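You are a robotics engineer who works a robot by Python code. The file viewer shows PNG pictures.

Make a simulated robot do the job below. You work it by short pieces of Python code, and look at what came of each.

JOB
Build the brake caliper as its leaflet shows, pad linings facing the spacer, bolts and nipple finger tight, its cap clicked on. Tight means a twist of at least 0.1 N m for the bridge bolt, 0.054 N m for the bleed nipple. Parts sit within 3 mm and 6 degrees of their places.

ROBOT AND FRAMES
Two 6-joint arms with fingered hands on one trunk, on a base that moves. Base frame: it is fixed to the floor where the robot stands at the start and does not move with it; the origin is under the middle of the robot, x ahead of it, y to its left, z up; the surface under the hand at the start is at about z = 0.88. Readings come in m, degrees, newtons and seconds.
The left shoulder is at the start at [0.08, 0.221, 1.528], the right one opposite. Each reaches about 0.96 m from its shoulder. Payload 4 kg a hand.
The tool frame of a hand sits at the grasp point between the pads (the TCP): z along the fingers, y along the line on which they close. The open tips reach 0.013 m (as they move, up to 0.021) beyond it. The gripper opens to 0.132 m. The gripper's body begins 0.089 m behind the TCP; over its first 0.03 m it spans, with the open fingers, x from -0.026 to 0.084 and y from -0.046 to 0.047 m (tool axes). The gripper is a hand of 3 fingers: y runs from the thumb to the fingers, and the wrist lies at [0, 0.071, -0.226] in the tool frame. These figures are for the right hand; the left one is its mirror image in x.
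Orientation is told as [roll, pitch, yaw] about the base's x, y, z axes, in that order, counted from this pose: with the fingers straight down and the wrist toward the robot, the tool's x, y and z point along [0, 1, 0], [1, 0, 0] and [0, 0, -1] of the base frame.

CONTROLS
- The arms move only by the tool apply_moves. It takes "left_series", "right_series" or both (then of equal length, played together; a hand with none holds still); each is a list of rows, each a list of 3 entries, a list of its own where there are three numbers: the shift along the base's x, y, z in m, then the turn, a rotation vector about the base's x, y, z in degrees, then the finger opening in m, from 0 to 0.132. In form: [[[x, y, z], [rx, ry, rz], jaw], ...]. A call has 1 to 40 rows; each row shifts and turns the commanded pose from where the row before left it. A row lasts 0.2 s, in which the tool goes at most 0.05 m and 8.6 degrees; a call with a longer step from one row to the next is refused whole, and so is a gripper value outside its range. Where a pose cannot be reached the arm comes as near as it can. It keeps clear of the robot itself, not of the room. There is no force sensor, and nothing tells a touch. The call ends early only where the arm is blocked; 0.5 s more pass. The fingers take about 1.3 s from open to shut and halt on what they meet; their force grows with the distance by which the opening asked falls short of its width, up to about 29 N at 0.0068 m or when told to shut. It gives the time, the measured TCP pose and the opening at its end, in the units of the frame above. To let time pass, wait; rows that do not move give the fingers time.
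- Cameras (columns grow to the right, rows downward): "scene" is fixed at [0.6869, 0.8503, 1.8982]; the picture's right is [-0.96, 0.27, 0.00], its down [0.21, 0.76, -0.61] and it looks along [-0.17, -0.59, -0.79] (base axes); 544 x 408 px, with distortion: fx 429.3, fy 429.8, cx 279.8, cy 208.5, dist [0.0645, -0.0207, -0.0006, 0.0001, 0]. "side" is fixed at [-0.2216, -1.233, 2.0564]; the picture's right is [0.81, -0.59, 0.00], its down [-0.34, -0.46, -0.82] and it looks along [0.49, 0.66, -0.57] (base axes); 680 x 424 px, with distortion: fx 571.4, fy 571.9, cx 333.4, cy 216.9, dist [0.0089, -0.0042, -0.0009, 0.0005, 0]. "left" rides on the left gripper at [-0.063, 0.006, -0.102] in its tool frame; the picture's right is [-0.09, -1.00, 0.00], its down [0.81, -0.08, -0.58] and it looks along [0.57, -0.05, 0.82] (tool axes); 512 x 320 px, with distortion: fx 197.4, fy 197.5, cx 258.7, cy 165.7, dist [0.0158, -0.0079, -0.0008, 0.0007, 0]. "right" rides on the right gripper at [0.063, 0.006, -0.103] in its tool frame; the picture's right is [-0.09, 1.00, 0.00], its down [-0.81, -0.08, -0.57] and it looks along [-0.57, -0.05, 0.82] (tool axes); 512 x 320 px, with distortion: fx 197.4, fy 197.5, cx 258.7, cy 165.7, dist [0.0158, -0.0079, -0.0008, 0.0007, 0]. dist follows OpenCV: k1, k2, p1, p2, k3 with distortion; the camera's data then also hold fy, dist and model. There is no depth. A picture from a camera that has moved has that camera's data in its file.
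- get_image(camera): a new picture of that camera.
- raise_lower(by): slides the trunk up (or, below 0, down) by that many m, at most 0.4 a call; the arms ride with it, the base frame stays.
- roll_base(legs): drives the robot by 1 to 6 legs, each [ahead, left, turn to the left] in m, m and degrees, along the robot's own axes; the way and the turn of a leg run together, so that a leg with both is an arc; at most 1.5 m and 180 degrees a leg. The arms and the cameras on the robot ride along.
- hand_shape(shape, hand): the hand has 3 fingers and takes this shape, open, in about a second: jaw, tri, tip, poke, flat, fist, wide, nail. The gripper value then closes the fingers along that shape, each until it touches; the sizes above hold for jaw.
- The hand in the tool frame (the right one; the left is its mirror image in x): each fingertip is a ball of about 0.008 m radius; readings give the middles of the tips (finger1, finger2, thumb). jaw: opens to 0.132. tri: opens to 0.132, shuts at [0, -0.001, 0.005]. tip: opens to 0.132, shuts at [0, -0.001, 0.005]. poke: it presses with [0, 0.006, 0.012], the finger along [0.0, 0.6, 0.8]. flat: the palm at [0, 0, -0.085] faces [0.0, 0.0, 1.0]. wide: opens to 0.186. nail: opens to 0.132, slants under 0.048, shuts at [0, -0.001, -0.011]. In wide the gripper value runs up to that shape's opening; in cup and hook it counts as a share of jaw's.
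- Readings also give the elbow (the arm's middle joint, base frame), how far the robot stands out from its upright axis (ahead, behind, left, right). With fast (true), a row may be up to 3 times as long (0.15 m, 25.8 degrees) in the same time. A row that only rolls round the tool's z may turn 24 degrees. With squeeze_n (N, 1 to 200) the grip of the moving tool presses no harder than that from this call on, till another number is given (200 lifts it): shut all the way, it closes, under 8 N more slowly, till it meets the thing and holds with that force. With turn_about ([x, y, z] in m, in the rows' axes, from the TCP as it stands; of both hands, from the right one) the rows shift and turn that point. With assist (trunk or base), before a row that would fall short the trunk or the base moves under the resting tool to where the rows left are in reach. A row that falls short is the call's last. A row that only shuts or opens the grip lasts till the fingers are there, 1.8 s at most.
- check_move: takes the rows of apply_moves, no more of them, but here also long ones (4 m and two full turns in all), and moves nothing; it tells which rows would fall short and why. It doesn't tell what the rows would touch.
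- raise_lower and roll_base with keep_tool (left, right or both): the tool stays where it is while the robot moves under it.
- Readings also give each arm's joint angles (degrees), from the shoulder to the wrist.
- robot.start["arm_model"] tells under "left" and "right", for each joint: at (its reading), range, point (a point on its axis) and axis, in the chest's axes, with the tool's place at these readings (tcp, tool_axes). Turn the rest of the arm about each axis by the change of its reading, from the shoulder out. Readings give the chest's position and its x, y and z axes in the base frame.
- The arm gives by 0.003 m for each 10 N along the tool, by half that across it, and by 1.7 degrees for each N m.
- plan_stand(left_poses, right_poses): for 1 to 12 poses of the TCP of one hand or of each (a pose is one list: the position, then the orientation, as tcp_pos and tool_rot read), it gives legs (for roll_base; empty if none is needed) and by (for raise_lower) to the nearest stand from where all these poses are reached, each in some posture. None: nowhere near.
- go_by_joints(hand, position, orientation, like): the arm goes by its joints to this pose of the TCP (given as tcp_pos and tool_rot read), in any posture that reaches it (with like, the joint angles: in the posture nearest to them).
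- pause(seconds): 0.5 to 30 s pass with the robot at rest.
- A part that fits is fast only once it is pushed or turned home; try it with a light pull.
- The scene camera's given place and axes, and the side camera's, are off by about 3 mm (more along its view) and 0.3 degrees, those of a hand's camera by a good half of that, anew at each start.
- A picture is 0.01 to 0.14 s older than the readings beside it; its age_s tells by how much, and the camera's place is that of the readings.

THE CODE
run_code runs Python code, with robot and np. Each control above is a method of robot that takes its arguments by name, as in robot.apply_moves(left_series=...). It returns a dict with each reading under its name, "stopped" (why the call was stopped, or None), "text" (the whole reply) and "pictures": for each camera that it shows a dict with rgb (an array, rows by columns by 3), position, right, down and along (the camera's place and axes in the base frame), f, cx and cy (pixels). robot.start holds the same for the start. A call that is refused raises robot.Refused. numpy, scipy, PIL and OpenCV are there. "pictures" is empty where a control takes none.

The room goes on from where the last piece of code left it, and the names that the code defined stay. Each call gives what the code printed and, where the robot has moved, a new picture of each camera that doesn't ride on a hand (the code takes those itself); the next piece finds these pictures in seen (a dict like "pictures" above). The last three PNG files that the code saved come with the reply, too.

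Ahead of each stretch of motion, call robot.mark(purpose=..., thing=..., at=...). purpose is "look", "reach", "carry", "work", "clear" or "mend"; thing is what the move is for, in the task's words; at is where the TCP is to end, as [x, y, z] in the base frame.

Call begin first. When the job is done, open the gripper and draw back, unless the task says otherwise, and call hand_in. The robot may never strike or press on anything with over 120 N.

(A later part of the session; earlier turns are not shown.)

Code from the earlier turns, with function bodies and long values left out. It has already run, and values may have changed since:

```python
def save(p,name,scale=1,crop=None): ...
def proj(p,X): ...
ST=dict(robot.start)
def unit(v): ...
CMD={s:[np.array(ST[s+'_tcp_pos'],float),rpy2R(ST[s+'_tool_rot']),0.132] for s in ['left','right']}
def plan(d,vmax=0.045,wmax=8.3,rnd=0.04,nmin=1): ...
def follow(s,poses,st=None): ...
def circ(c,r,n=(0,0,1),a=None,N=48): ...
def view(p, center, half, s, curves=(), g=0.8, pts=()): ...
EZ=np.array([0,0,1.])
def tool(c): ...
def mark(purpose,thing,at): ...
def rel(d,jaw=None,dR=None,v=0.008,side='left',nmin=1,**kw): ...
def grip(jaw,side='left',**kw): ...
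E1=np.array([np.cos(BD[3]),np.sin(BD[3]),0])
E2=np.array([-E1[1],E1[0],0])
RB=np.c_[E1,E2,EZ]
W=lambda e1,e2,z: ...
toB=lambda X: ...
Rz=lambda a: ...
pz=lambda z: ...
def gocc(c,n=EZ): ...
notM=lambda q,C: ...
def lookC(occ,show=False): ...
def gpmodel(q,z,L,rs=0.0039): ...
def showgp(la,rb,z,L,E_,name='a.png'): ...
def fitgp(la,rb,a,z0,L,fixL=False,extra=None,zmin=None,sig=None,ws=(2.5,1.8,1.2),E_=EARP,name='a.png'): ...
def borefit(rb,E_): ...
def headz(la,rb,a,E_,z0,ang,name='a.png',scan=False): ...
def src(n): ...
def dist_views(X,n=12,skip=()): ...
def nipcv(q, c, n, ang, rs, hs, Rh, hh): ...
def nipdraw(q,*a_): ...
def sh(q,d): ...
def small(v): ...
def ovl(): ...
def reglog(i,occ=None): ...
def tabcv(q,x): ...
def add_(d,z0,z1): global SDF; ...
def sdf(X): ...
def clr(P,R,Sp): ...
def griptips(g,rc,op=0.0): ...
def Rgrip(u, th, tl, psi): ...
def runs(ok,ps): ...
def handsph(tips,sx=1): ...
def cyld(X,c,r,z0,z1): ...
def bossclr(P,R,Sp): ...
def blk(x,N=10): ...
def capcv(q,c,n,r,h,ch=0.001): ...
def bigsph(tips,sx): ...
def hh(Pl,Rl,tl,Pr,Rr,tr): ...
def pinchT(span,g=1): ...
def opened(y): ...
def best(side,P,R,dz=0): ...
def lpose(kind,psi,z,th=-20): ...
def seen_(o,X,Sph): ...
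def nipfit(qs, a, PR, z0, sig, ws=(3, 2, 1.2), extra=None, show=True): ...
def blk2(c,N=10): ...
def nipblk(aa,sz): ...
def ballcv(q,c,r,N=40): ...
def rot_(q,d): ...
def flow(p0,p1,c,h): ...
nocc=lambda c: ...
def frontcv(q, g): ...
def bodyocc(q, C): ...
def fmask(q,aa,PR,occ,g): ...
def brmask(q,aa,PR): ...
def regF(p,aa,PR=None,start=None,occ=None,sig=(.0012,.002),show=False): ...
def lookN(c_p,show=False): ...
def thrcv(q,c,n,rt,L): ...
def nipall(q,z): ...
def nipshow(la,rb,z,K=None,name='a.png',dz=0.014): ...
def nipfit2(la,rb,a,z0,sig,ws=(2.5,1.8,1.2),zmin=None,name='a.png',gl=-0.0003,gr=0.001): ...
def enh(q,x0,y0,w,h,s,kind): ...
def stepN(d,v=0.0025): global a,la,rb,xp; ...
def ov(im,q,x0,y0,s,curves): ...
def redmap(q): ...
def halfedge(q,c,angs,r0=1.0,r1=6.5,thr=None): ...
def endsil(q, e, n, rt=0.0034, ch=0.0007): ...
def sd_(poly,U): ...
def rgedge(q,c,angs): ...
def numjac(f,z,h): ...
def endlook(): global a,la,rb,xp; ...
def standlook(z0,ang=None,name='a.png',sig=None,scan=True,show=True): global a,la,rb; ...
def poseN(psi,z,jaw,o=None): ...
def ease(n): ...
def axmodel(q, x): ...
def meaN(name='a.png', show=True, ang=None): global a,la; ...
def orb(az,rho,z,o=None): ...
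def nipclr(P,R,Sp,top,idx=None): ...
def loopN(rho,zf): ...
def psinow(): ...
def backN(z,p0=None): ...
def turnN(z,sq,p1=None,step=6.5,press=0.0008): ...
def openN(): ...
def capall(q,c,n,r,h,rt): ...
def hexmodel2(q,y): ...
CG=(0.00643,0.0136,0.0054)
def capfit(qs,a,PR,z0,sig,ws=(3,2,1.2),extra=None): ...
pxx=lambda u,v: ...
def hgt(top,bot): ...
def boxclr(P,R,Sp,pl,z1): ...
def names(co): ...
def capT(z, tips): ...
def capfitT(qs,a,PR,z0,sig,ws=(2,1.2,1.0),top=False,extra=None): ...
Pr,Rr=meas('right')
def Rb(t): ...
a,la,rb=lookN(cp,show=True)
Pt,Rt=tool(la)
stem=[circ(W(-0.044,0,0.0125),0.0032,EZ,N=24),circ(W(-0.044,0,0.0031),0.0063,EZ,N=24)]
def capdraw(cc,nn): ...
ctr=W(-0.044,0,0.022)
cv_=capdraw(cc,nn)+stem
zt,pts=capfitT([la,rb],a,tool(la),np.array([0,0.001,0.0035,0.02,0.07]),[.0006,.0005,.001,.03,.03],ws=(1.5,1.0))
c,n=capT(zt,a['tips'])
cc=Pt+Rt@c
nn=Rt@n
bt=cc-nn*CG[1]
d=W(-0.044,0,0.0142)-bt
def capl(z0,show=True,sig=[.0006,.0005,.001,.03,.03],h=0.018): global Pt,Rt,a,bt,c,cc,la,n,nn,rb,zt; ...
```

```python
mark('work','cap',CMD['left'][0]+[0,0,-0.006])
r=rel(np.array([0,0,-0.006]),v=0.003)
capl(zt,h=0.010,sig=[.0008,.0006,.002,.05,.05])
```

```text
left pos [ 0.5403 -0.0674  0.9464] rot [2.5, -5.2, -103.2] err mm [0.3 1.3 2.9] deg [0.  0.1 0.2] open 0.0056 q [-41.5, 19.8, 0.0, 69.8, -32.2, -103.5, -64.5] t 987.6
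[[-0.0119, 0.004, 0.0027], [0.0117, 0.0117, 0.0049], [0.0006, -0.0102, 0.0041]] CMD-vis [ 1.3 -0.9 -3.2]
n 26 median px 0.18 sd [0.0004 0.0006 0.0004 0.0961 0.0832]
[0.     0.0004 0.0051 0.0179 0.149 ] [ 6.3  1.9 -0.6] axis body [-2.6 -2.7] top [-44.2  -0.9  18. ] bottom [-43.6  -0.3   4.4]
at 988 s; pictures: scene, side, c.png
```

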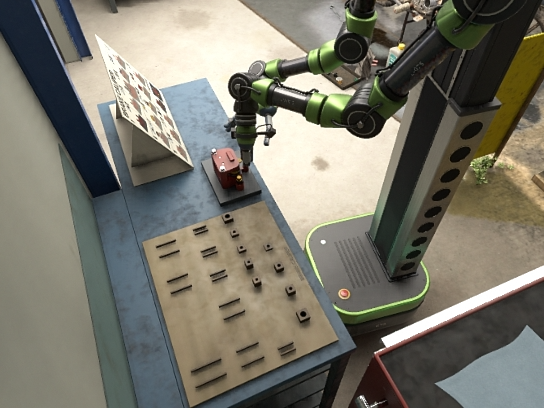

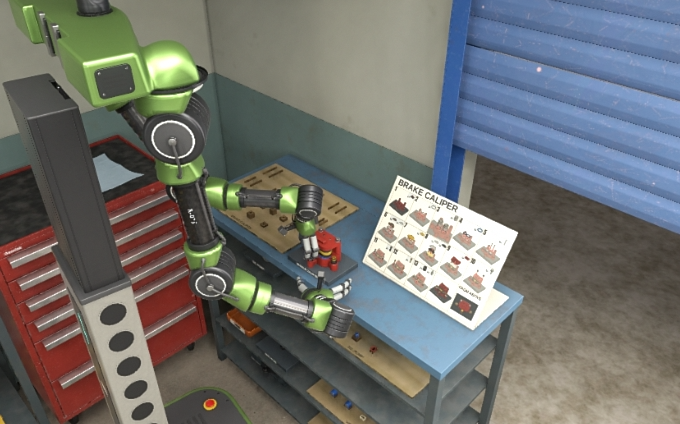

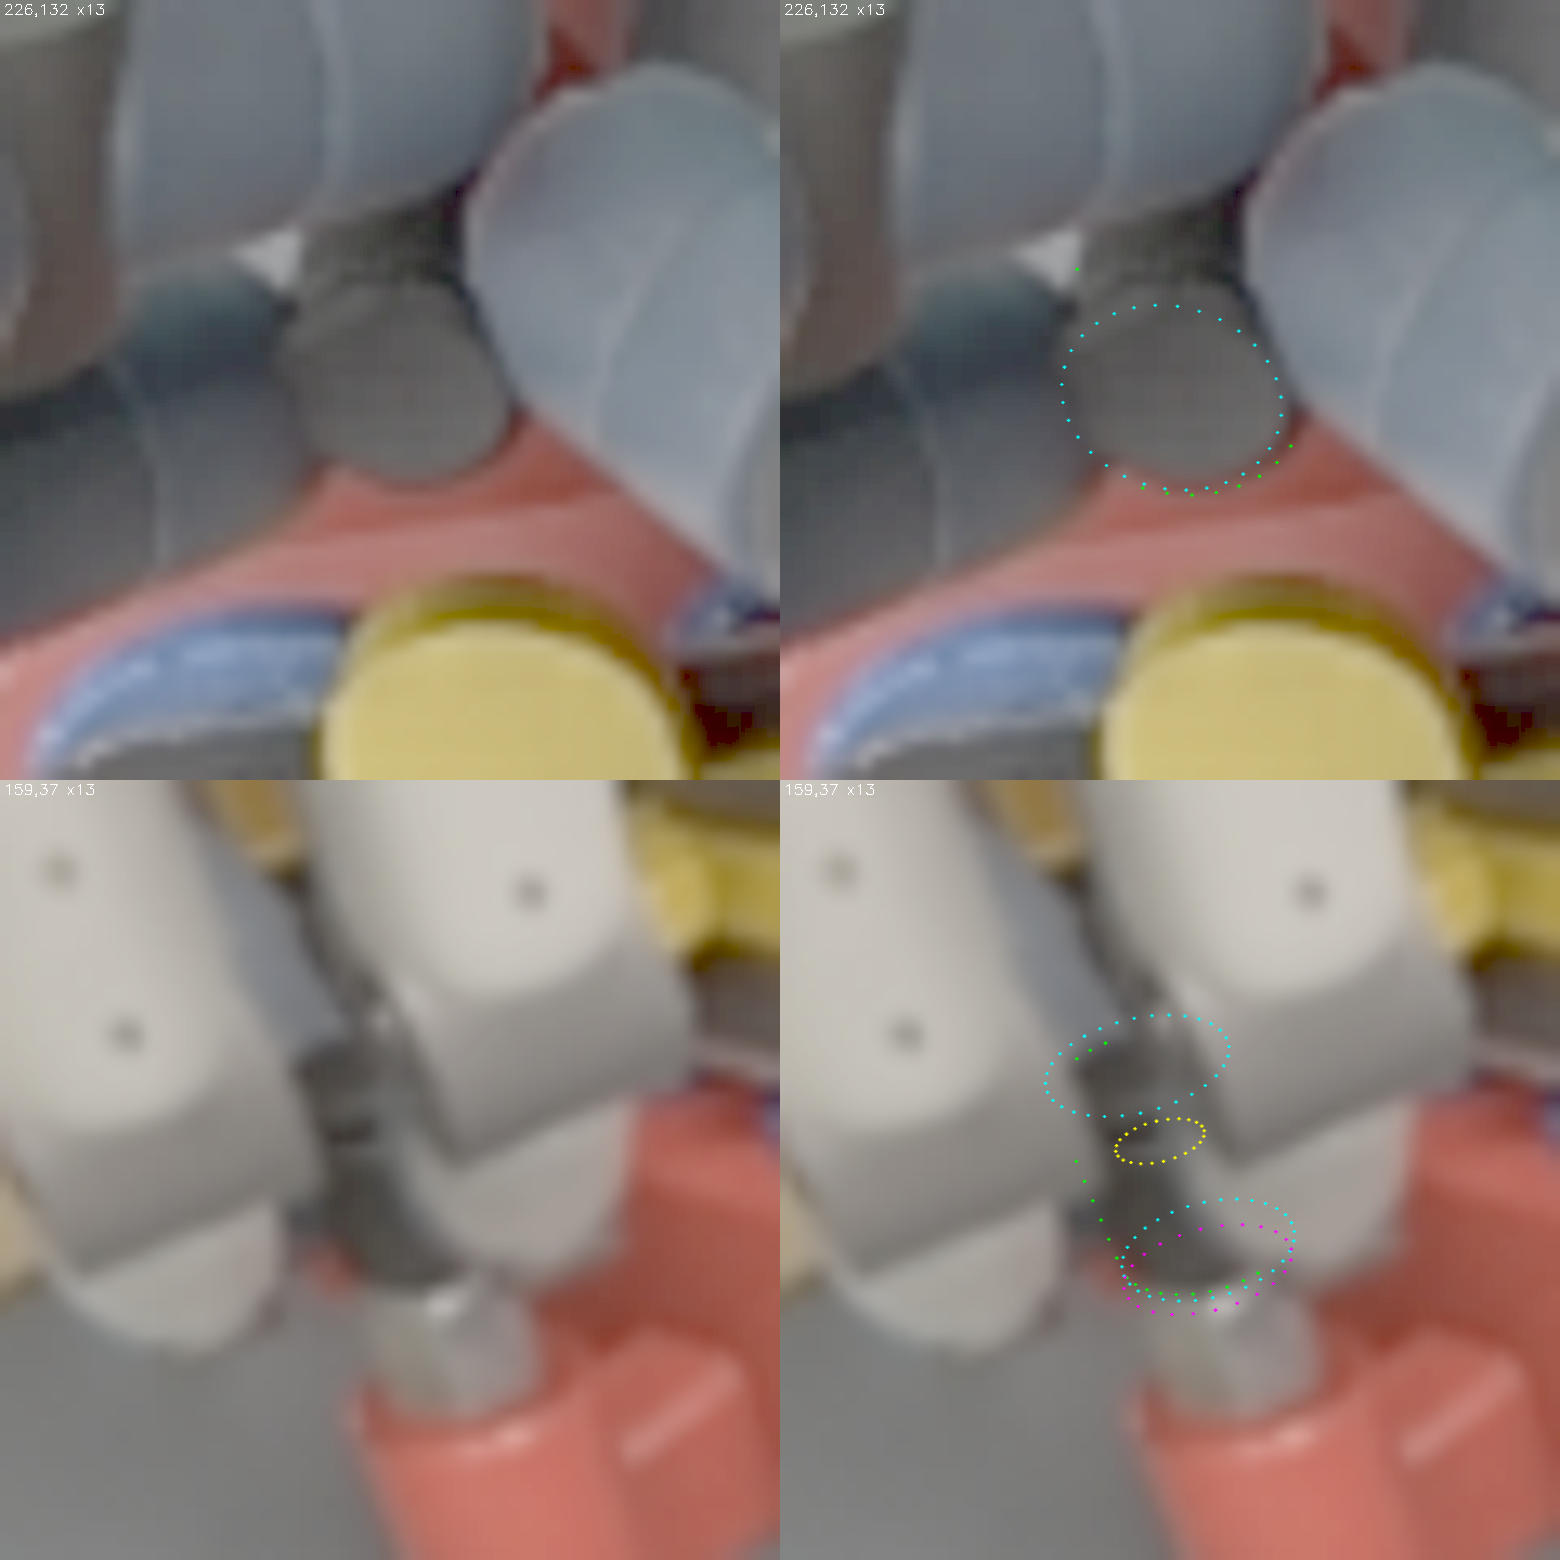

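```python
rb_pre=rb; la_pre=la
r=grip(0.0,squeeze_n=29)
r=rel(np.array([0,0,-0.006]),v=0.002)
capl(zt,h=0.010,sig=[.0008,.0008,.003,.05,.05])
```

```text
opening 0.0055 [[-0.011, -0.0028, -0.0003], [0.0117, 0.0117, 0.0049], [-0.0004, -0.0069, 0.0006]] [0.5403, -0.0675, 0.9454] t 988.3
left pos [ 0.5405 -0.0662  0.9435] rot [2.5, -5.2, -103.1] err mm [0.5 2.5 6. ] deg [0.  0.1 0.3] open 0.0056 q [-41.4, 19.9, 0.0, 68.9, -32.2, -102.9, -64.0] t 989.5
[[-0.011, -0.0028, -0.0003], [0.0117, 0.0117, 0.0049], [-0.0004, -0.0069, 0.0006]] CMD-vis [ 1.2 -2.7 -5.1]
n 17 median px 0.10 sd [0.0005 0.0007 0.0006 0.1125 0.1021]
[ 0.0003  0.0003  0.0064 -0.022   0.1365] [ 5.8  3.5 -3.6] axis body [-4.5 -1.1] top [-44.8  -0.2  17.1] bottom [-43.8   0.1   3.6]
at 989 s; pictures: scene, side, c.png
```

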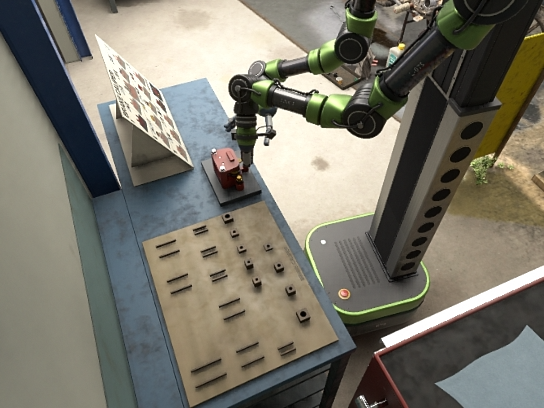

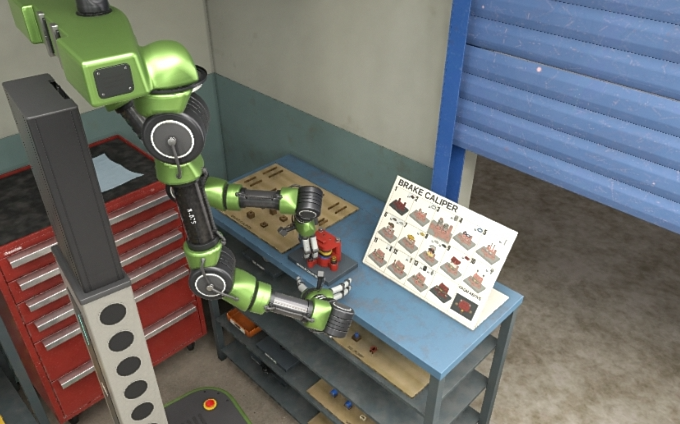

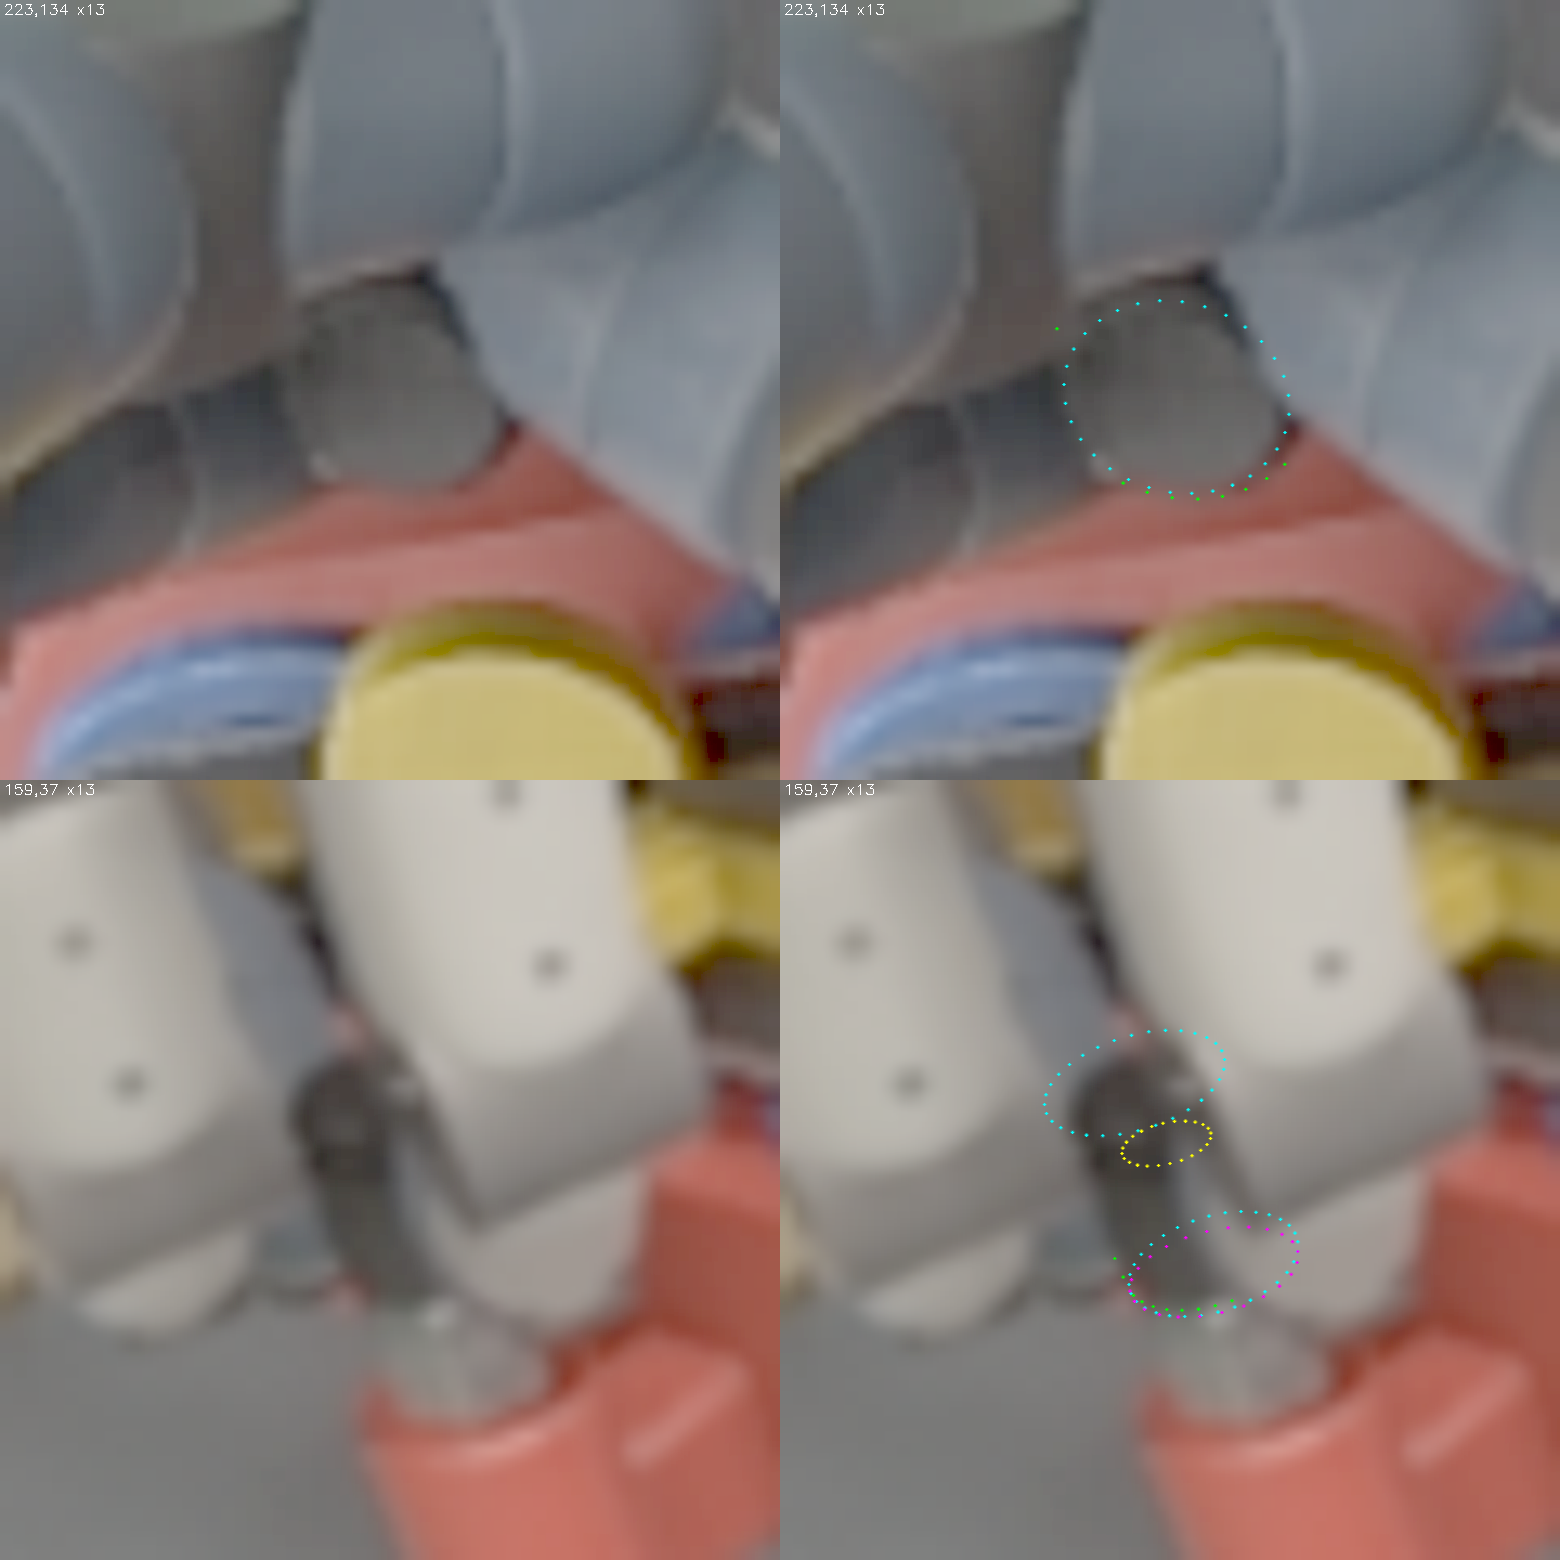

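```python
rb_press=rb
def prof_(q,lat=-0.003):
    # brightness along the vertical line on the near side of the cap / hex
    v=q['position']-W(-0.044,0,0); v[2]=0; v=unit(v); s=np.cross(EZ,v)
    zs=np.arange(-0.008,0.0205,0.0005); X=np.array([W(-0.044,0,z)+s*lat+v*np.sqrt(0.0062**2-lat**2) for z in zs])
    uv=proj(q,X); g=q['f32'].mean(2)
    from scipy.ndimage import map_coordinates
    return zs,map_coordinates(g,[uv[:,1],uv[:,0]],order=3)
import matplotlib; matplotlib.use('Agg'); import matplotlib.pyplot as plt
plt.figure(figsize=(12,5))
for q_,lb in ((rb_pre,'pre'),(rb_press,'press')):
    for lat in (-0.004,-0.002):
        zs,g=prof_(q_,lat); plt.plot(zs*1e3,g,label='%s %g'%(lb,lat))
plt.legend(); plt.grid(); plt.savefig('p.png'); plt.close()
ctr=np.array([191,70.])
save(np.hstack([view(rb_pre,ctr,(28,36),14,g=0.6),view(rb_press,ctr,(28,36),14,g=0.6)]),'c.png')
print(rb_pre['corr'],rb_press['corr'])
```

```text
Traceback (most recent call last):
  File "code588", line 9, in <module>
    import matplotlib; matplotlib.use('Agg'); import matplotlib.pyplot as plt
    ^^^^^^^^^^^^^^^^^
ModuleNotFoundError: No module named 'matplotlib'
at 989 s; pictures: none, as the robot has not moved
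```

```python
for lat in (-0.004,-0.002):
    print('z    ',' '.join('%4.0f'%v for v in prof_(rb_pre,lat)[0][::2]*1e3))
    for q_,lb in ((rb_pre,'pre  '),(rb_press,'press')):
        zs,g=prof_(q_,lat); print(lb,' '.join('%4.0f'%v for v in g[::2]))
ctr=np.array([191,70.])
save(np.hstack([view(rb_pre,ctr,(28,36),14,g=0.6),view(rb_press,ctr,(28,36),14,g=0.6)]),'c.png')
print(rb_pre['corr'],rb_press['corr'])
```

```text
z       -8   -7   -6   -5   -4   -3   -2   -1    0    1    2    3    4    5    6    7    8    9   10   11   12   13   14   15   16   17   18   19   20
pre     76   62   56   56   56   57   58   61   64   65   63   61   51   33   19   15   15   14   14   12   13   17   22   26   28   32   36   37   37
press   77   63   55   61   66   64   62   62   60   56   50   44   29   21   19   19   19   18   16   15   14   11   10    8   13   12   11   17   38
z       -8   -7   -6   -5   -4   -3   -2   -1    0    1    2    3    4    5    6    7    8    9   10   11   12   13   14   15   16   17   18   19   20
pre     97   76   61   63   62   61   62   64   67   68   70   71   57   29   20   20   19   18   16   15   14   14   18   19   10   19   21   16   15
press   95   76   61   66   71   69   68   66   65   61   62   57   31   22   22   21   21   20   18   17   15   11   11   11   19   17   13   13   14
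[-0.0002 -0.     -0.0002  0.     -0.0003 -0.    ] [-0.0009 -0.0004  0.0002  0.0002 -0.0001  0.    ]
at 989 s; pictures: c.png
```

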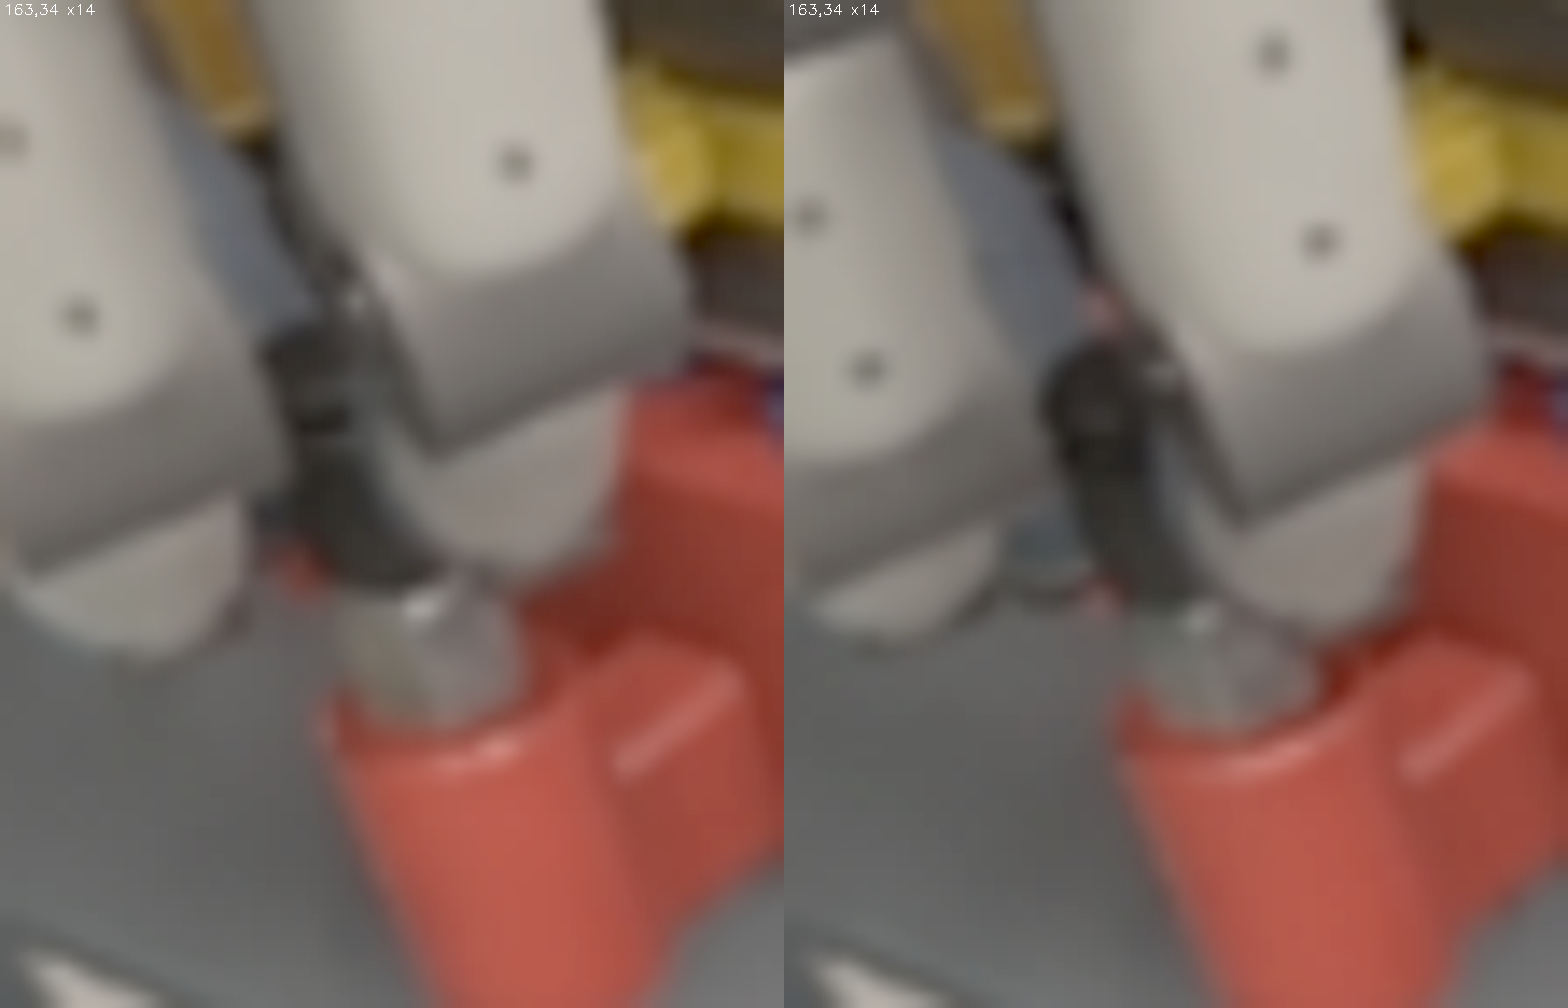

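```python
r=rel(np.array([0,0.001,-0.0035]),v=0.002)
capl(zt,h=0.010,sig=[.0008,.0008,.003,.05,.05])
rb_press2=rb
def profs(qs):
    for lat in (-0.004,-0.002):
        print('z    ',' '.join('%4.0f'%v for v in prof_(rb_pre,lat)[0][::2]*1e3))
        for q_ in qs:
            zs,g=prof_(q_,lat); print('     ',' '.join('%4.0f'%v for v in g[::2]))
profs([rb_pre,rb_press,rb_press2])
save(np.hstack([view(q_,ctr,(22,36),14,g=0.6) for q_ in (rb_pre,rb_press,rb_press2)]),'c.png'); print(rb['corr'])
```

```text
left pos [ 0.541  -0.066   0.9413] rot [2.7, -5.3, -103.1] err mm [1.  1.7 7.3] deg [-0.1 -0.1  0.3] open 0.0056 q [-41.3, 19.9, 0.0, 68.6, -32.1, -102.5, -63.9] t 990.1
[[-0.011, -0.0028, -0.0003], [0.012, 0.012, 0.0037], [-0.0004, -0.0069, 0.0006]] CMD-vis [ 0.9 -1.6 -7.4]
n 22 median px 0.09 sd [0.0004 0.0004 0.0005 0.0701 0.0877]
[-0.0002  0.0002  0.0071 -0.0263  0.1225] [ 5.5  3.6 -4.9] axis body [-4.6 -0.4] top [-44.9  -0.2  17.2] bottom [-43.8  -0.1   3.7]
z       -8   -7   -6   -5   -4   -3   -2   -1    0    1    2    3    4    5    6    7    8    9   10   11   12   13   14   15   16   17   18   19   20
        76   62   56   56   56   57   58   61   64   65   63   61   51   33   19   15   15   14   14   12   13   17   22   26   28   32   36   37   37
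        77   63   55   61   66   64   62   62   60   56   50   44   29   21   19   19   19   18   16   15   14   11   10    8   13   12   11   17   38
        79   67   58   60   62   60   63   64   62   59   55   45   30   22   20   20   19   18   17   16   14   11    6    9   13   14   14   21   43
z       -8   -7   -6   -5   -4   -3   -2   -1    0    1    2    3    4    5    6    7    8    9   10   11   12   13   14   15   16   17   18   19   20
        97   76   61   63   62   61   62   64   67   68   70   71   57   29   20   20   19   18   16   15   14   14   18   19   10   19   21   16   15
        95   76   61   66   71   69   68   66   65   61   62   57   31   22   22   21   21   20   18   17   15   11   11   11   19   17   13   13   14
        90   75   59   63   67   64   64   66   66   63   66   64   34   22   23   22   21   20   18   17   15    8    4    8   13   17   16   15   16
[-0.001  -0.0003 -0.0002  0.0002 -0.0001 -0.    ]
at 990 s; pictures: scene, side, c.png
```

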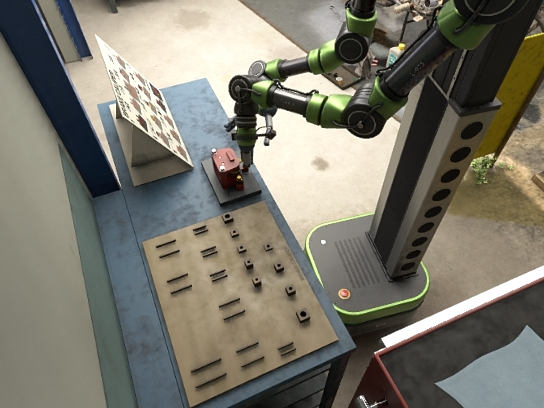

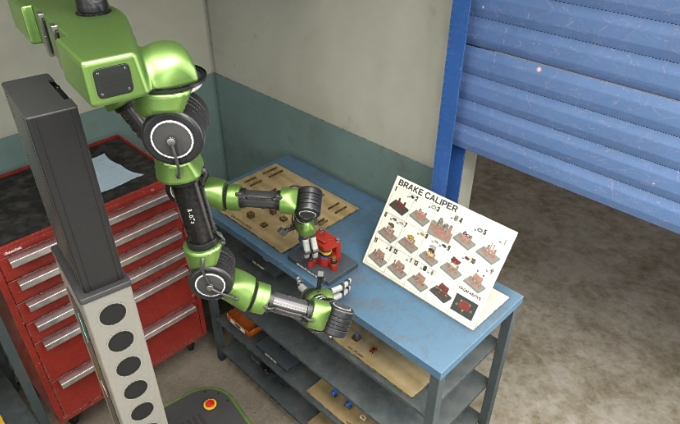

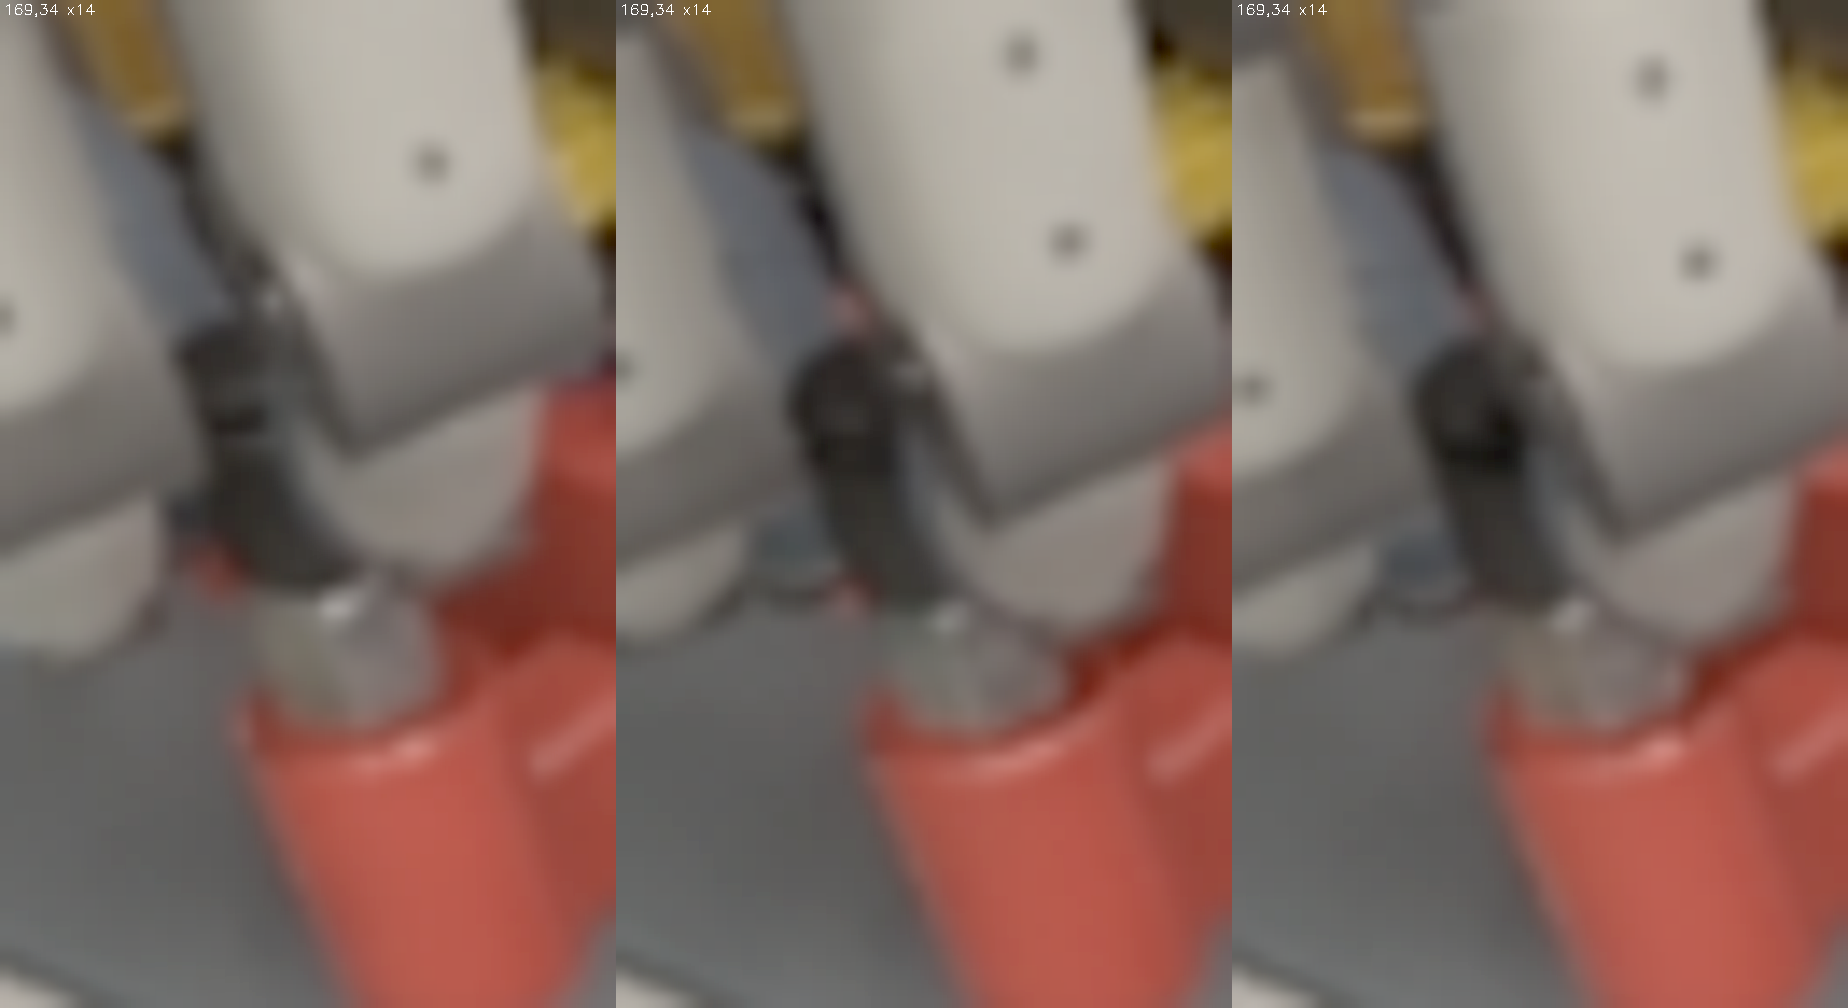

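```python
mark('work','cap',CMD['left'][0]+[0,0,0.0085])
r=rel(np.array([0,0.0003,0.0085]),v=0.002,squeeze_n=3)
capl(zt,h=0.010,sig=[.0008,.0008,.003,.05,.05])
rb_pull=rb
profs([rb_pre,rb_press2,rb_pull])
save(np.hstack([view(q_,ctr,(22,36),14,g=0.6) for q_ in (rb_pre,rb_press2,rb_pull)]),'c.png'); print(rb['corr'])
```

```text
left pos [ 0.5388 -0.0674  0.943 ] rot [2.4, -5.2, -103.2] err mm [-1.2 -0.   0.5] deg [0.1 0.2 0.2] open 0.0037 q [-41.4, 19.8, 0.0, 69.3, -32.1, -103.1, -64.3] t 991.7
[[-0.0124, 0.0052, 0.0039], [0.0117, 0.012, 0.0048], [-0.0004, -0.011, 0.0041]] CMD-vis [ 1.4 -0.5 -0.5]
n 34 median px 0.12 sd [0.0003 0.0002 0.0003 0.085  0.0489]
[ 0.0001  0.001   0.008  -0.0002  0.0904] [ 5.7  2.2 -3.6] axis body [-2.2  0.8] top [-44.7   0.2  17.3] bottom [-44.2  -0.    3.7]
z       -8   -7   -6   -5   -4   -3   -2   -1    0    1    2    3    4    5    6    7    8    9   10   11   12   13   14   15   16   17   18   19   20
        76   62   56   56   56   57   58   61   64   65   63   61   51   33   19   15   15   14   14   12   13   17   22   26   28   32   36   37   37
        79   67   58   60   62   60   63   64   62   59   55   45   30   22   20   20   19   18   17   16   14   11    6    9   13   14   14   21   43
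        65   54   48   50   53   54   55   57   57   54   49   41   27   14   12   12   12   15   23   27   29   35   30   27   32   31   27   26   42
z       -8   -7   -6   -5   -4   -3   -2   -1    0    1    2    3    4    5    6    7    8    9   10   11   12   13   14   15   16   17   18   19   20
        97   76   61   63   62   61   62   64   67   68   70   71   57   29   20   20   19   18   16   15   14   14   18   19   10   19   21   16   15
        90   75   59   63   67   64   64   66   66   63   66   64   34   22   23   22   21   20   18   17   15    8    4    8   13   17   16   15   16
        85   65   50   55   59   58   59   60   59   56   52   47   35   18   13   13   13   13   14   14   16   17    8    4   18   22   17   16   16
[ 0.0001 -0.0001 -0.0001  0.0001  0.0001  0.0003]
at 992 s; pictures: scene, side, c.png
```

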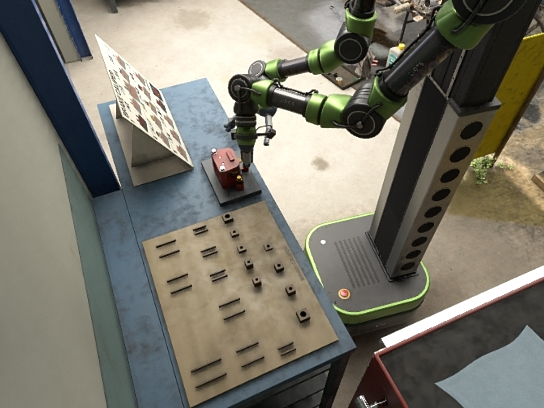

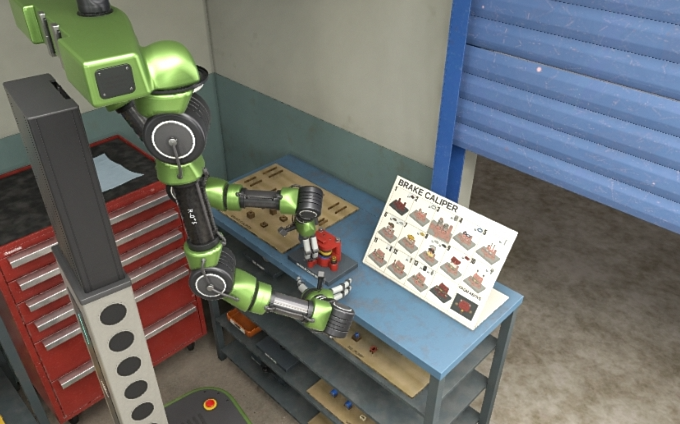

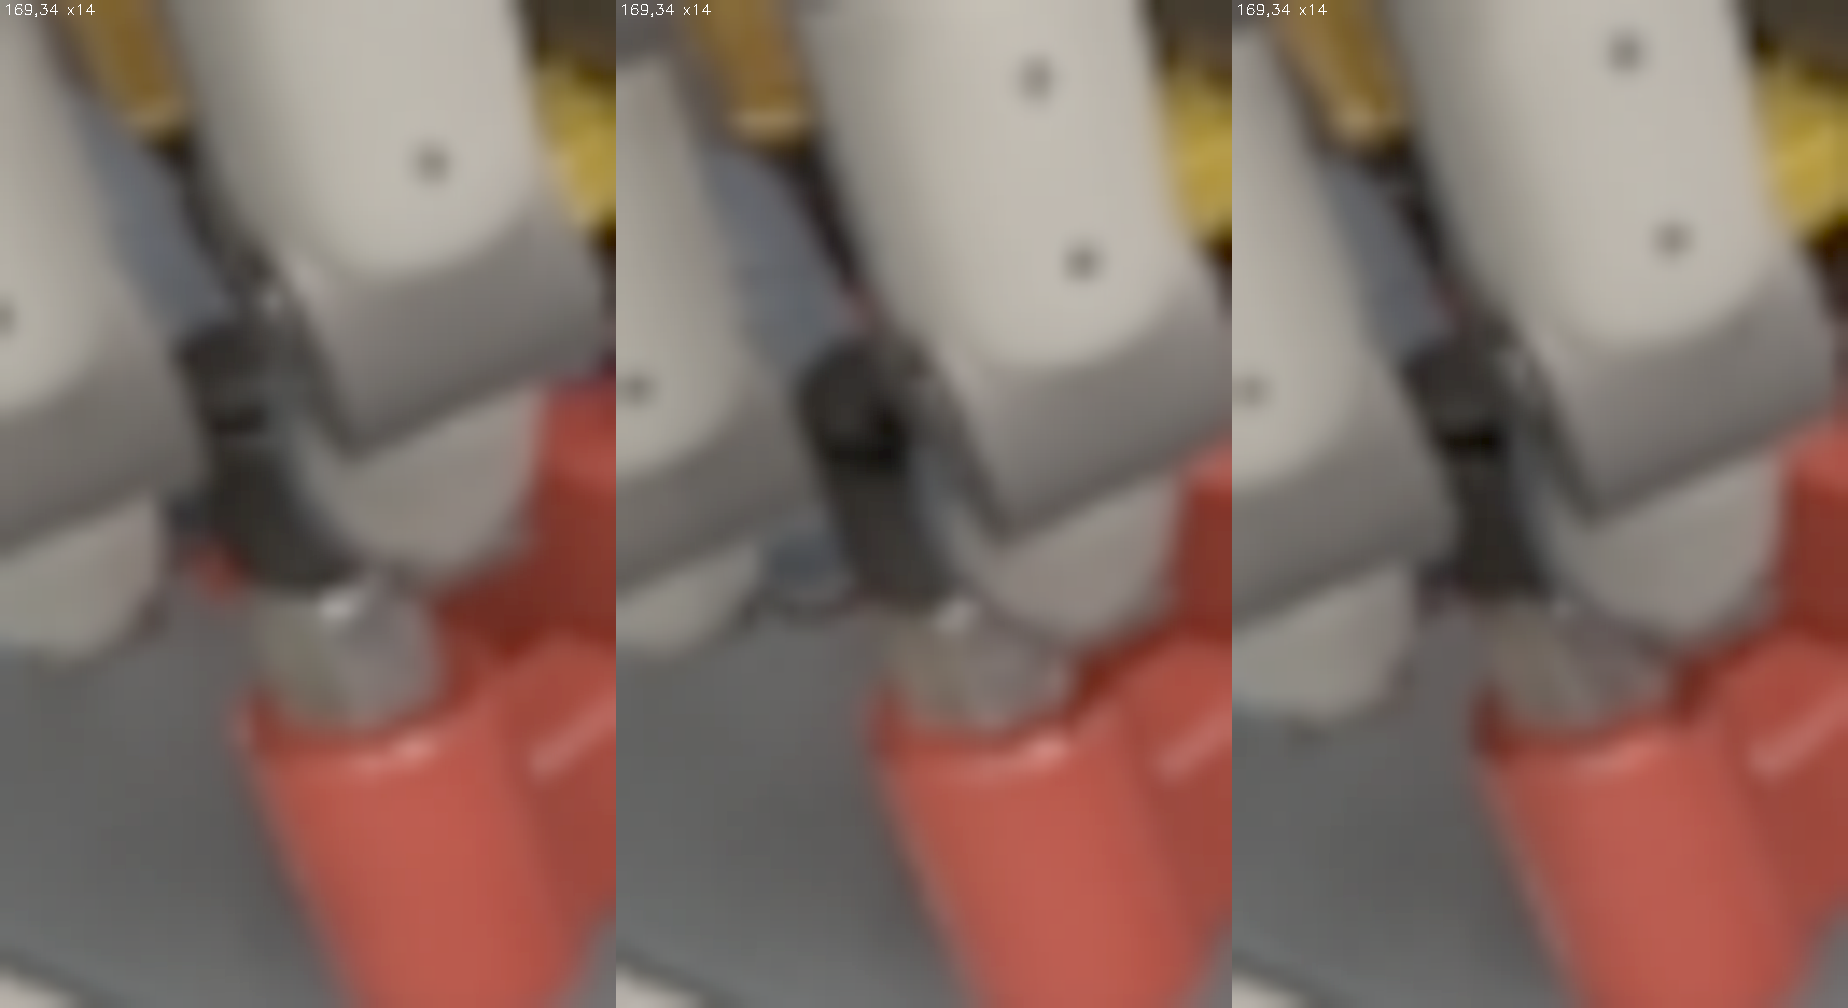

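```python
r=rel(np.array([0,0,0.003]),v=0.002,squeeze_n=2)
capl(zt+[0,0,-0.002,0,0],h=0.010,sig=[.0008,.0008,.003,.05,.05])
rb_pull2=rb
profs([rb_pre,rb_pull,rb_pull2])
save(np.hstack([view(q_,ctr,(22,36),14,g=0.6) for q_ in (rb_pre,rb_pull,rb_pull2)]),'c.png'); print(rb['corr'])
```

```text
left pos [ 0.5392 -0.0683  0.9458] rot [2.4, -5.2, -103.2] err mm [-0.8 -0.9  0.3] deg [0.1 0.2 0.2] open 0.0028 q [-41.4, 19.6, 0.0, 70.1, -32.2, -103.6, -64.7] t 992.6
[[-0.0126, 0.007, 0.0044], [0.0121, 0.0134, 0.0059], [-0.0004, -0.011, 0.0041]] CMD-vis [ 1.4 -0.8 -0.9]
n 36 median px 0.10 sd [0.0003 0.0002 0.0003 0.073  0.0455]
[-0.0004  0.0003  0.0051 -0.0251  0.0679] [ 5.3  1.9 -0.1] axis body [-3.1  2.5] top [-44.9   0.6  17.3] bottom [-44.2  -0.    3.7]
z       -8   -7   -6   -5   -4   -3   -2   -1    0    1    2    3    4    5    6    7    8    9   10   11   12   13   14   15   16   17   18   19   20
        76   62   56   56   56   57   58   61   64   65   63   61   51   33   19   15   15   14   14   12   13   17   22   26   28   32   36   37   37
        65   54   48   50   53   54   55   57   57   54   49   41   27   14   12   12   12   15   23   27   29   35   30   27   32   31   27   26   42
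        71   62   59   61   60   60   62   64   64   60   54   46   32   19   16   17   16   15   14   16   18   22   22   23   29   33   34   34   44
z       -8   -7   -6   -5   -4   -3   -2   -1    0    1    2    3    4    5    6    7    8    9   10   11   12   13   14   15   16   17   18   19   20
        97   76   61   63   62   61   62   64   67   68   70   71   57   29   20   20   19   18   16   15   14   14   18   19   10   19   21   16   15
        85   65   50   55   59   58   59   60   59   56   52   47   35   18   13   13   13   13   14   14   16   17    8    4   18   22   17   16   16
        95   74   62   68   69   66   68   70   68   64   62   64   46   22   18   19   19   18   18   18   17   18   11    8   22   25   19   18   19
[ 0.0001 -0.0001 -0.0001 -0.      0.      0.0001]
at 993 s; pictures: scene, side, c.png
```

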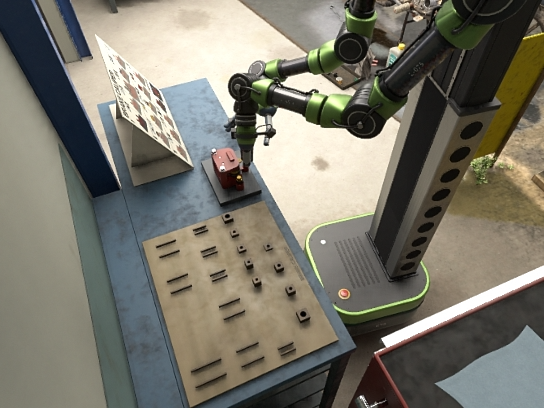

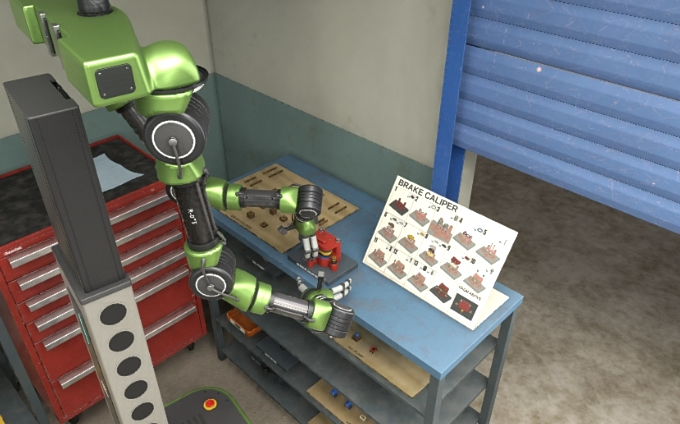

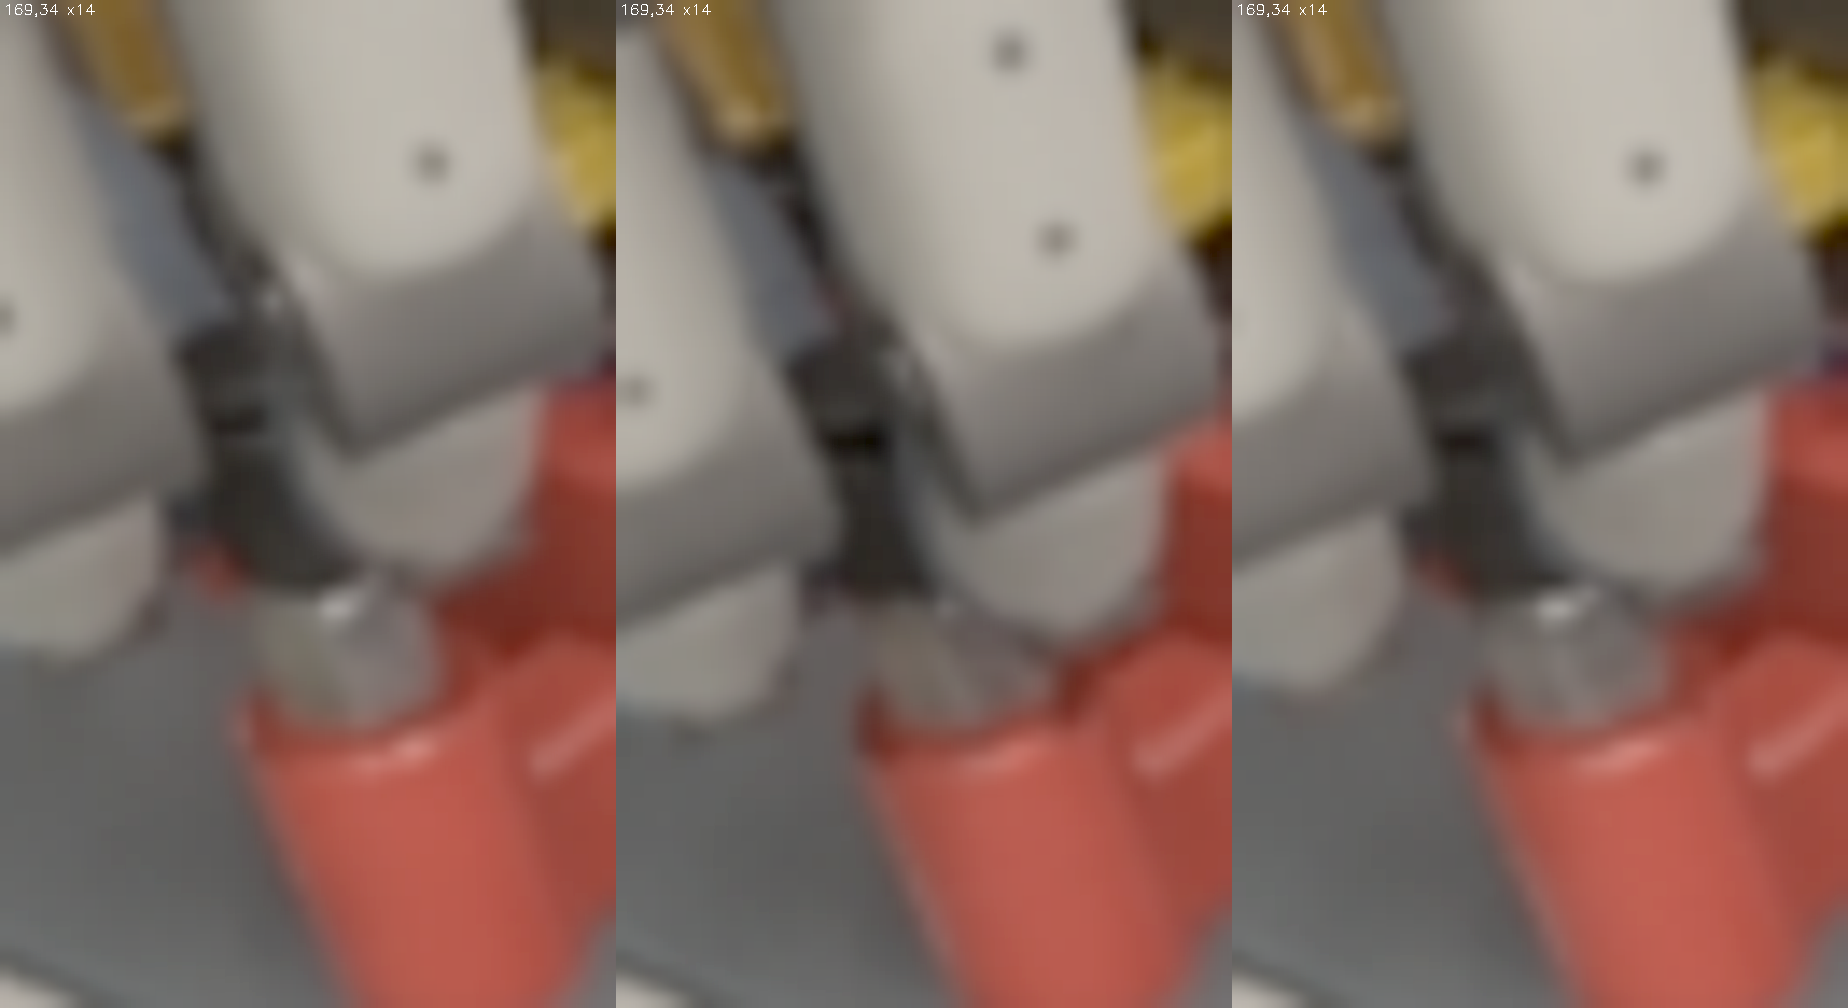

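```python
Pc0,Rc0,_=CMD['left']
So=handsph(opened(0.017))
Rend=Rz(-8)@Rc0
Pend=W(-0.085,0.045,0.085)
wps=[(Pc0+[0,0,0.004]-E1*0.0005,Rc0,0.018,0.004),(Pc0+[0,0,0.022]-E1*0.004,Rc0,0.02,0.012),(Pc0+[0,0,0.04]-E1*0.02+E2*0.008,Rc0,0.04,0.025),(Pend,Rend,0.08,0.04)]
for jj in (0.012,0.015,0.017,0.02): print(jj,round(clr(Pc0-np.array([0.0014,-0.0008,-0.002]),Rc0,handsph(opened(jj)))[0]*1e3,1))
pp=plan({'left':wps},rnd=0.01); w,Q=follow('left',pp['left']); print(len(pp['left']),w)
for (P_,R_,j_),q_ in zip(pp['left'],Q):
    t_=opened(0.008+j_/2); S_=handsph(t_); Pv_=P_-np.array([0.0014,-0.0008,-0.002])
    print(np.round(P_,3),round(j_,3),round(clr(Pv_,R_,S_)[0]*1e3),round(hh(P_,R_,t_,Pr,Rr,ST['right_fingertips'])*1e3),q_.round())
```

```text
0.012 5.7
0.015 8.0
0.017 9.7
0.02 10.3
7 3.656333417448394
[ 0.54  -0.067  0.947] 0.018 10 56 [ -41.   20.    0.   70.  -32. -103.  -65.]
[ 0.539 -0.067  0.95 ] 0.018 10 57 [ -41.   20.    0.   71.  -32. -104.  -65.]
[ 0.538 -0.068  0.958] 0.02 13 59 [ -41.   19.    0.   72.  -32. -105.  -66.]
[ 0.532 -0.067  0.972] 0.04 21 58 [ -42.   18.    0.   76.  -33. -107.  -67.]
[ 0.515 -0.057  0.991] 0.08 42 53 [ -42.   15.    0.   84.  -34. -111.  -71.]
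[ 0.503 -0.04   1.007] 0.08 61 73 [ -42.   11.    0.   92.  -35. -111.  -77.]
[ 0.497 -0.031  1.015] 0.08 71 84 [ -41.   10.    0.   95.  -36. -111.  -80.]
at 993 s; pictures: none, as the robot has not moved
```

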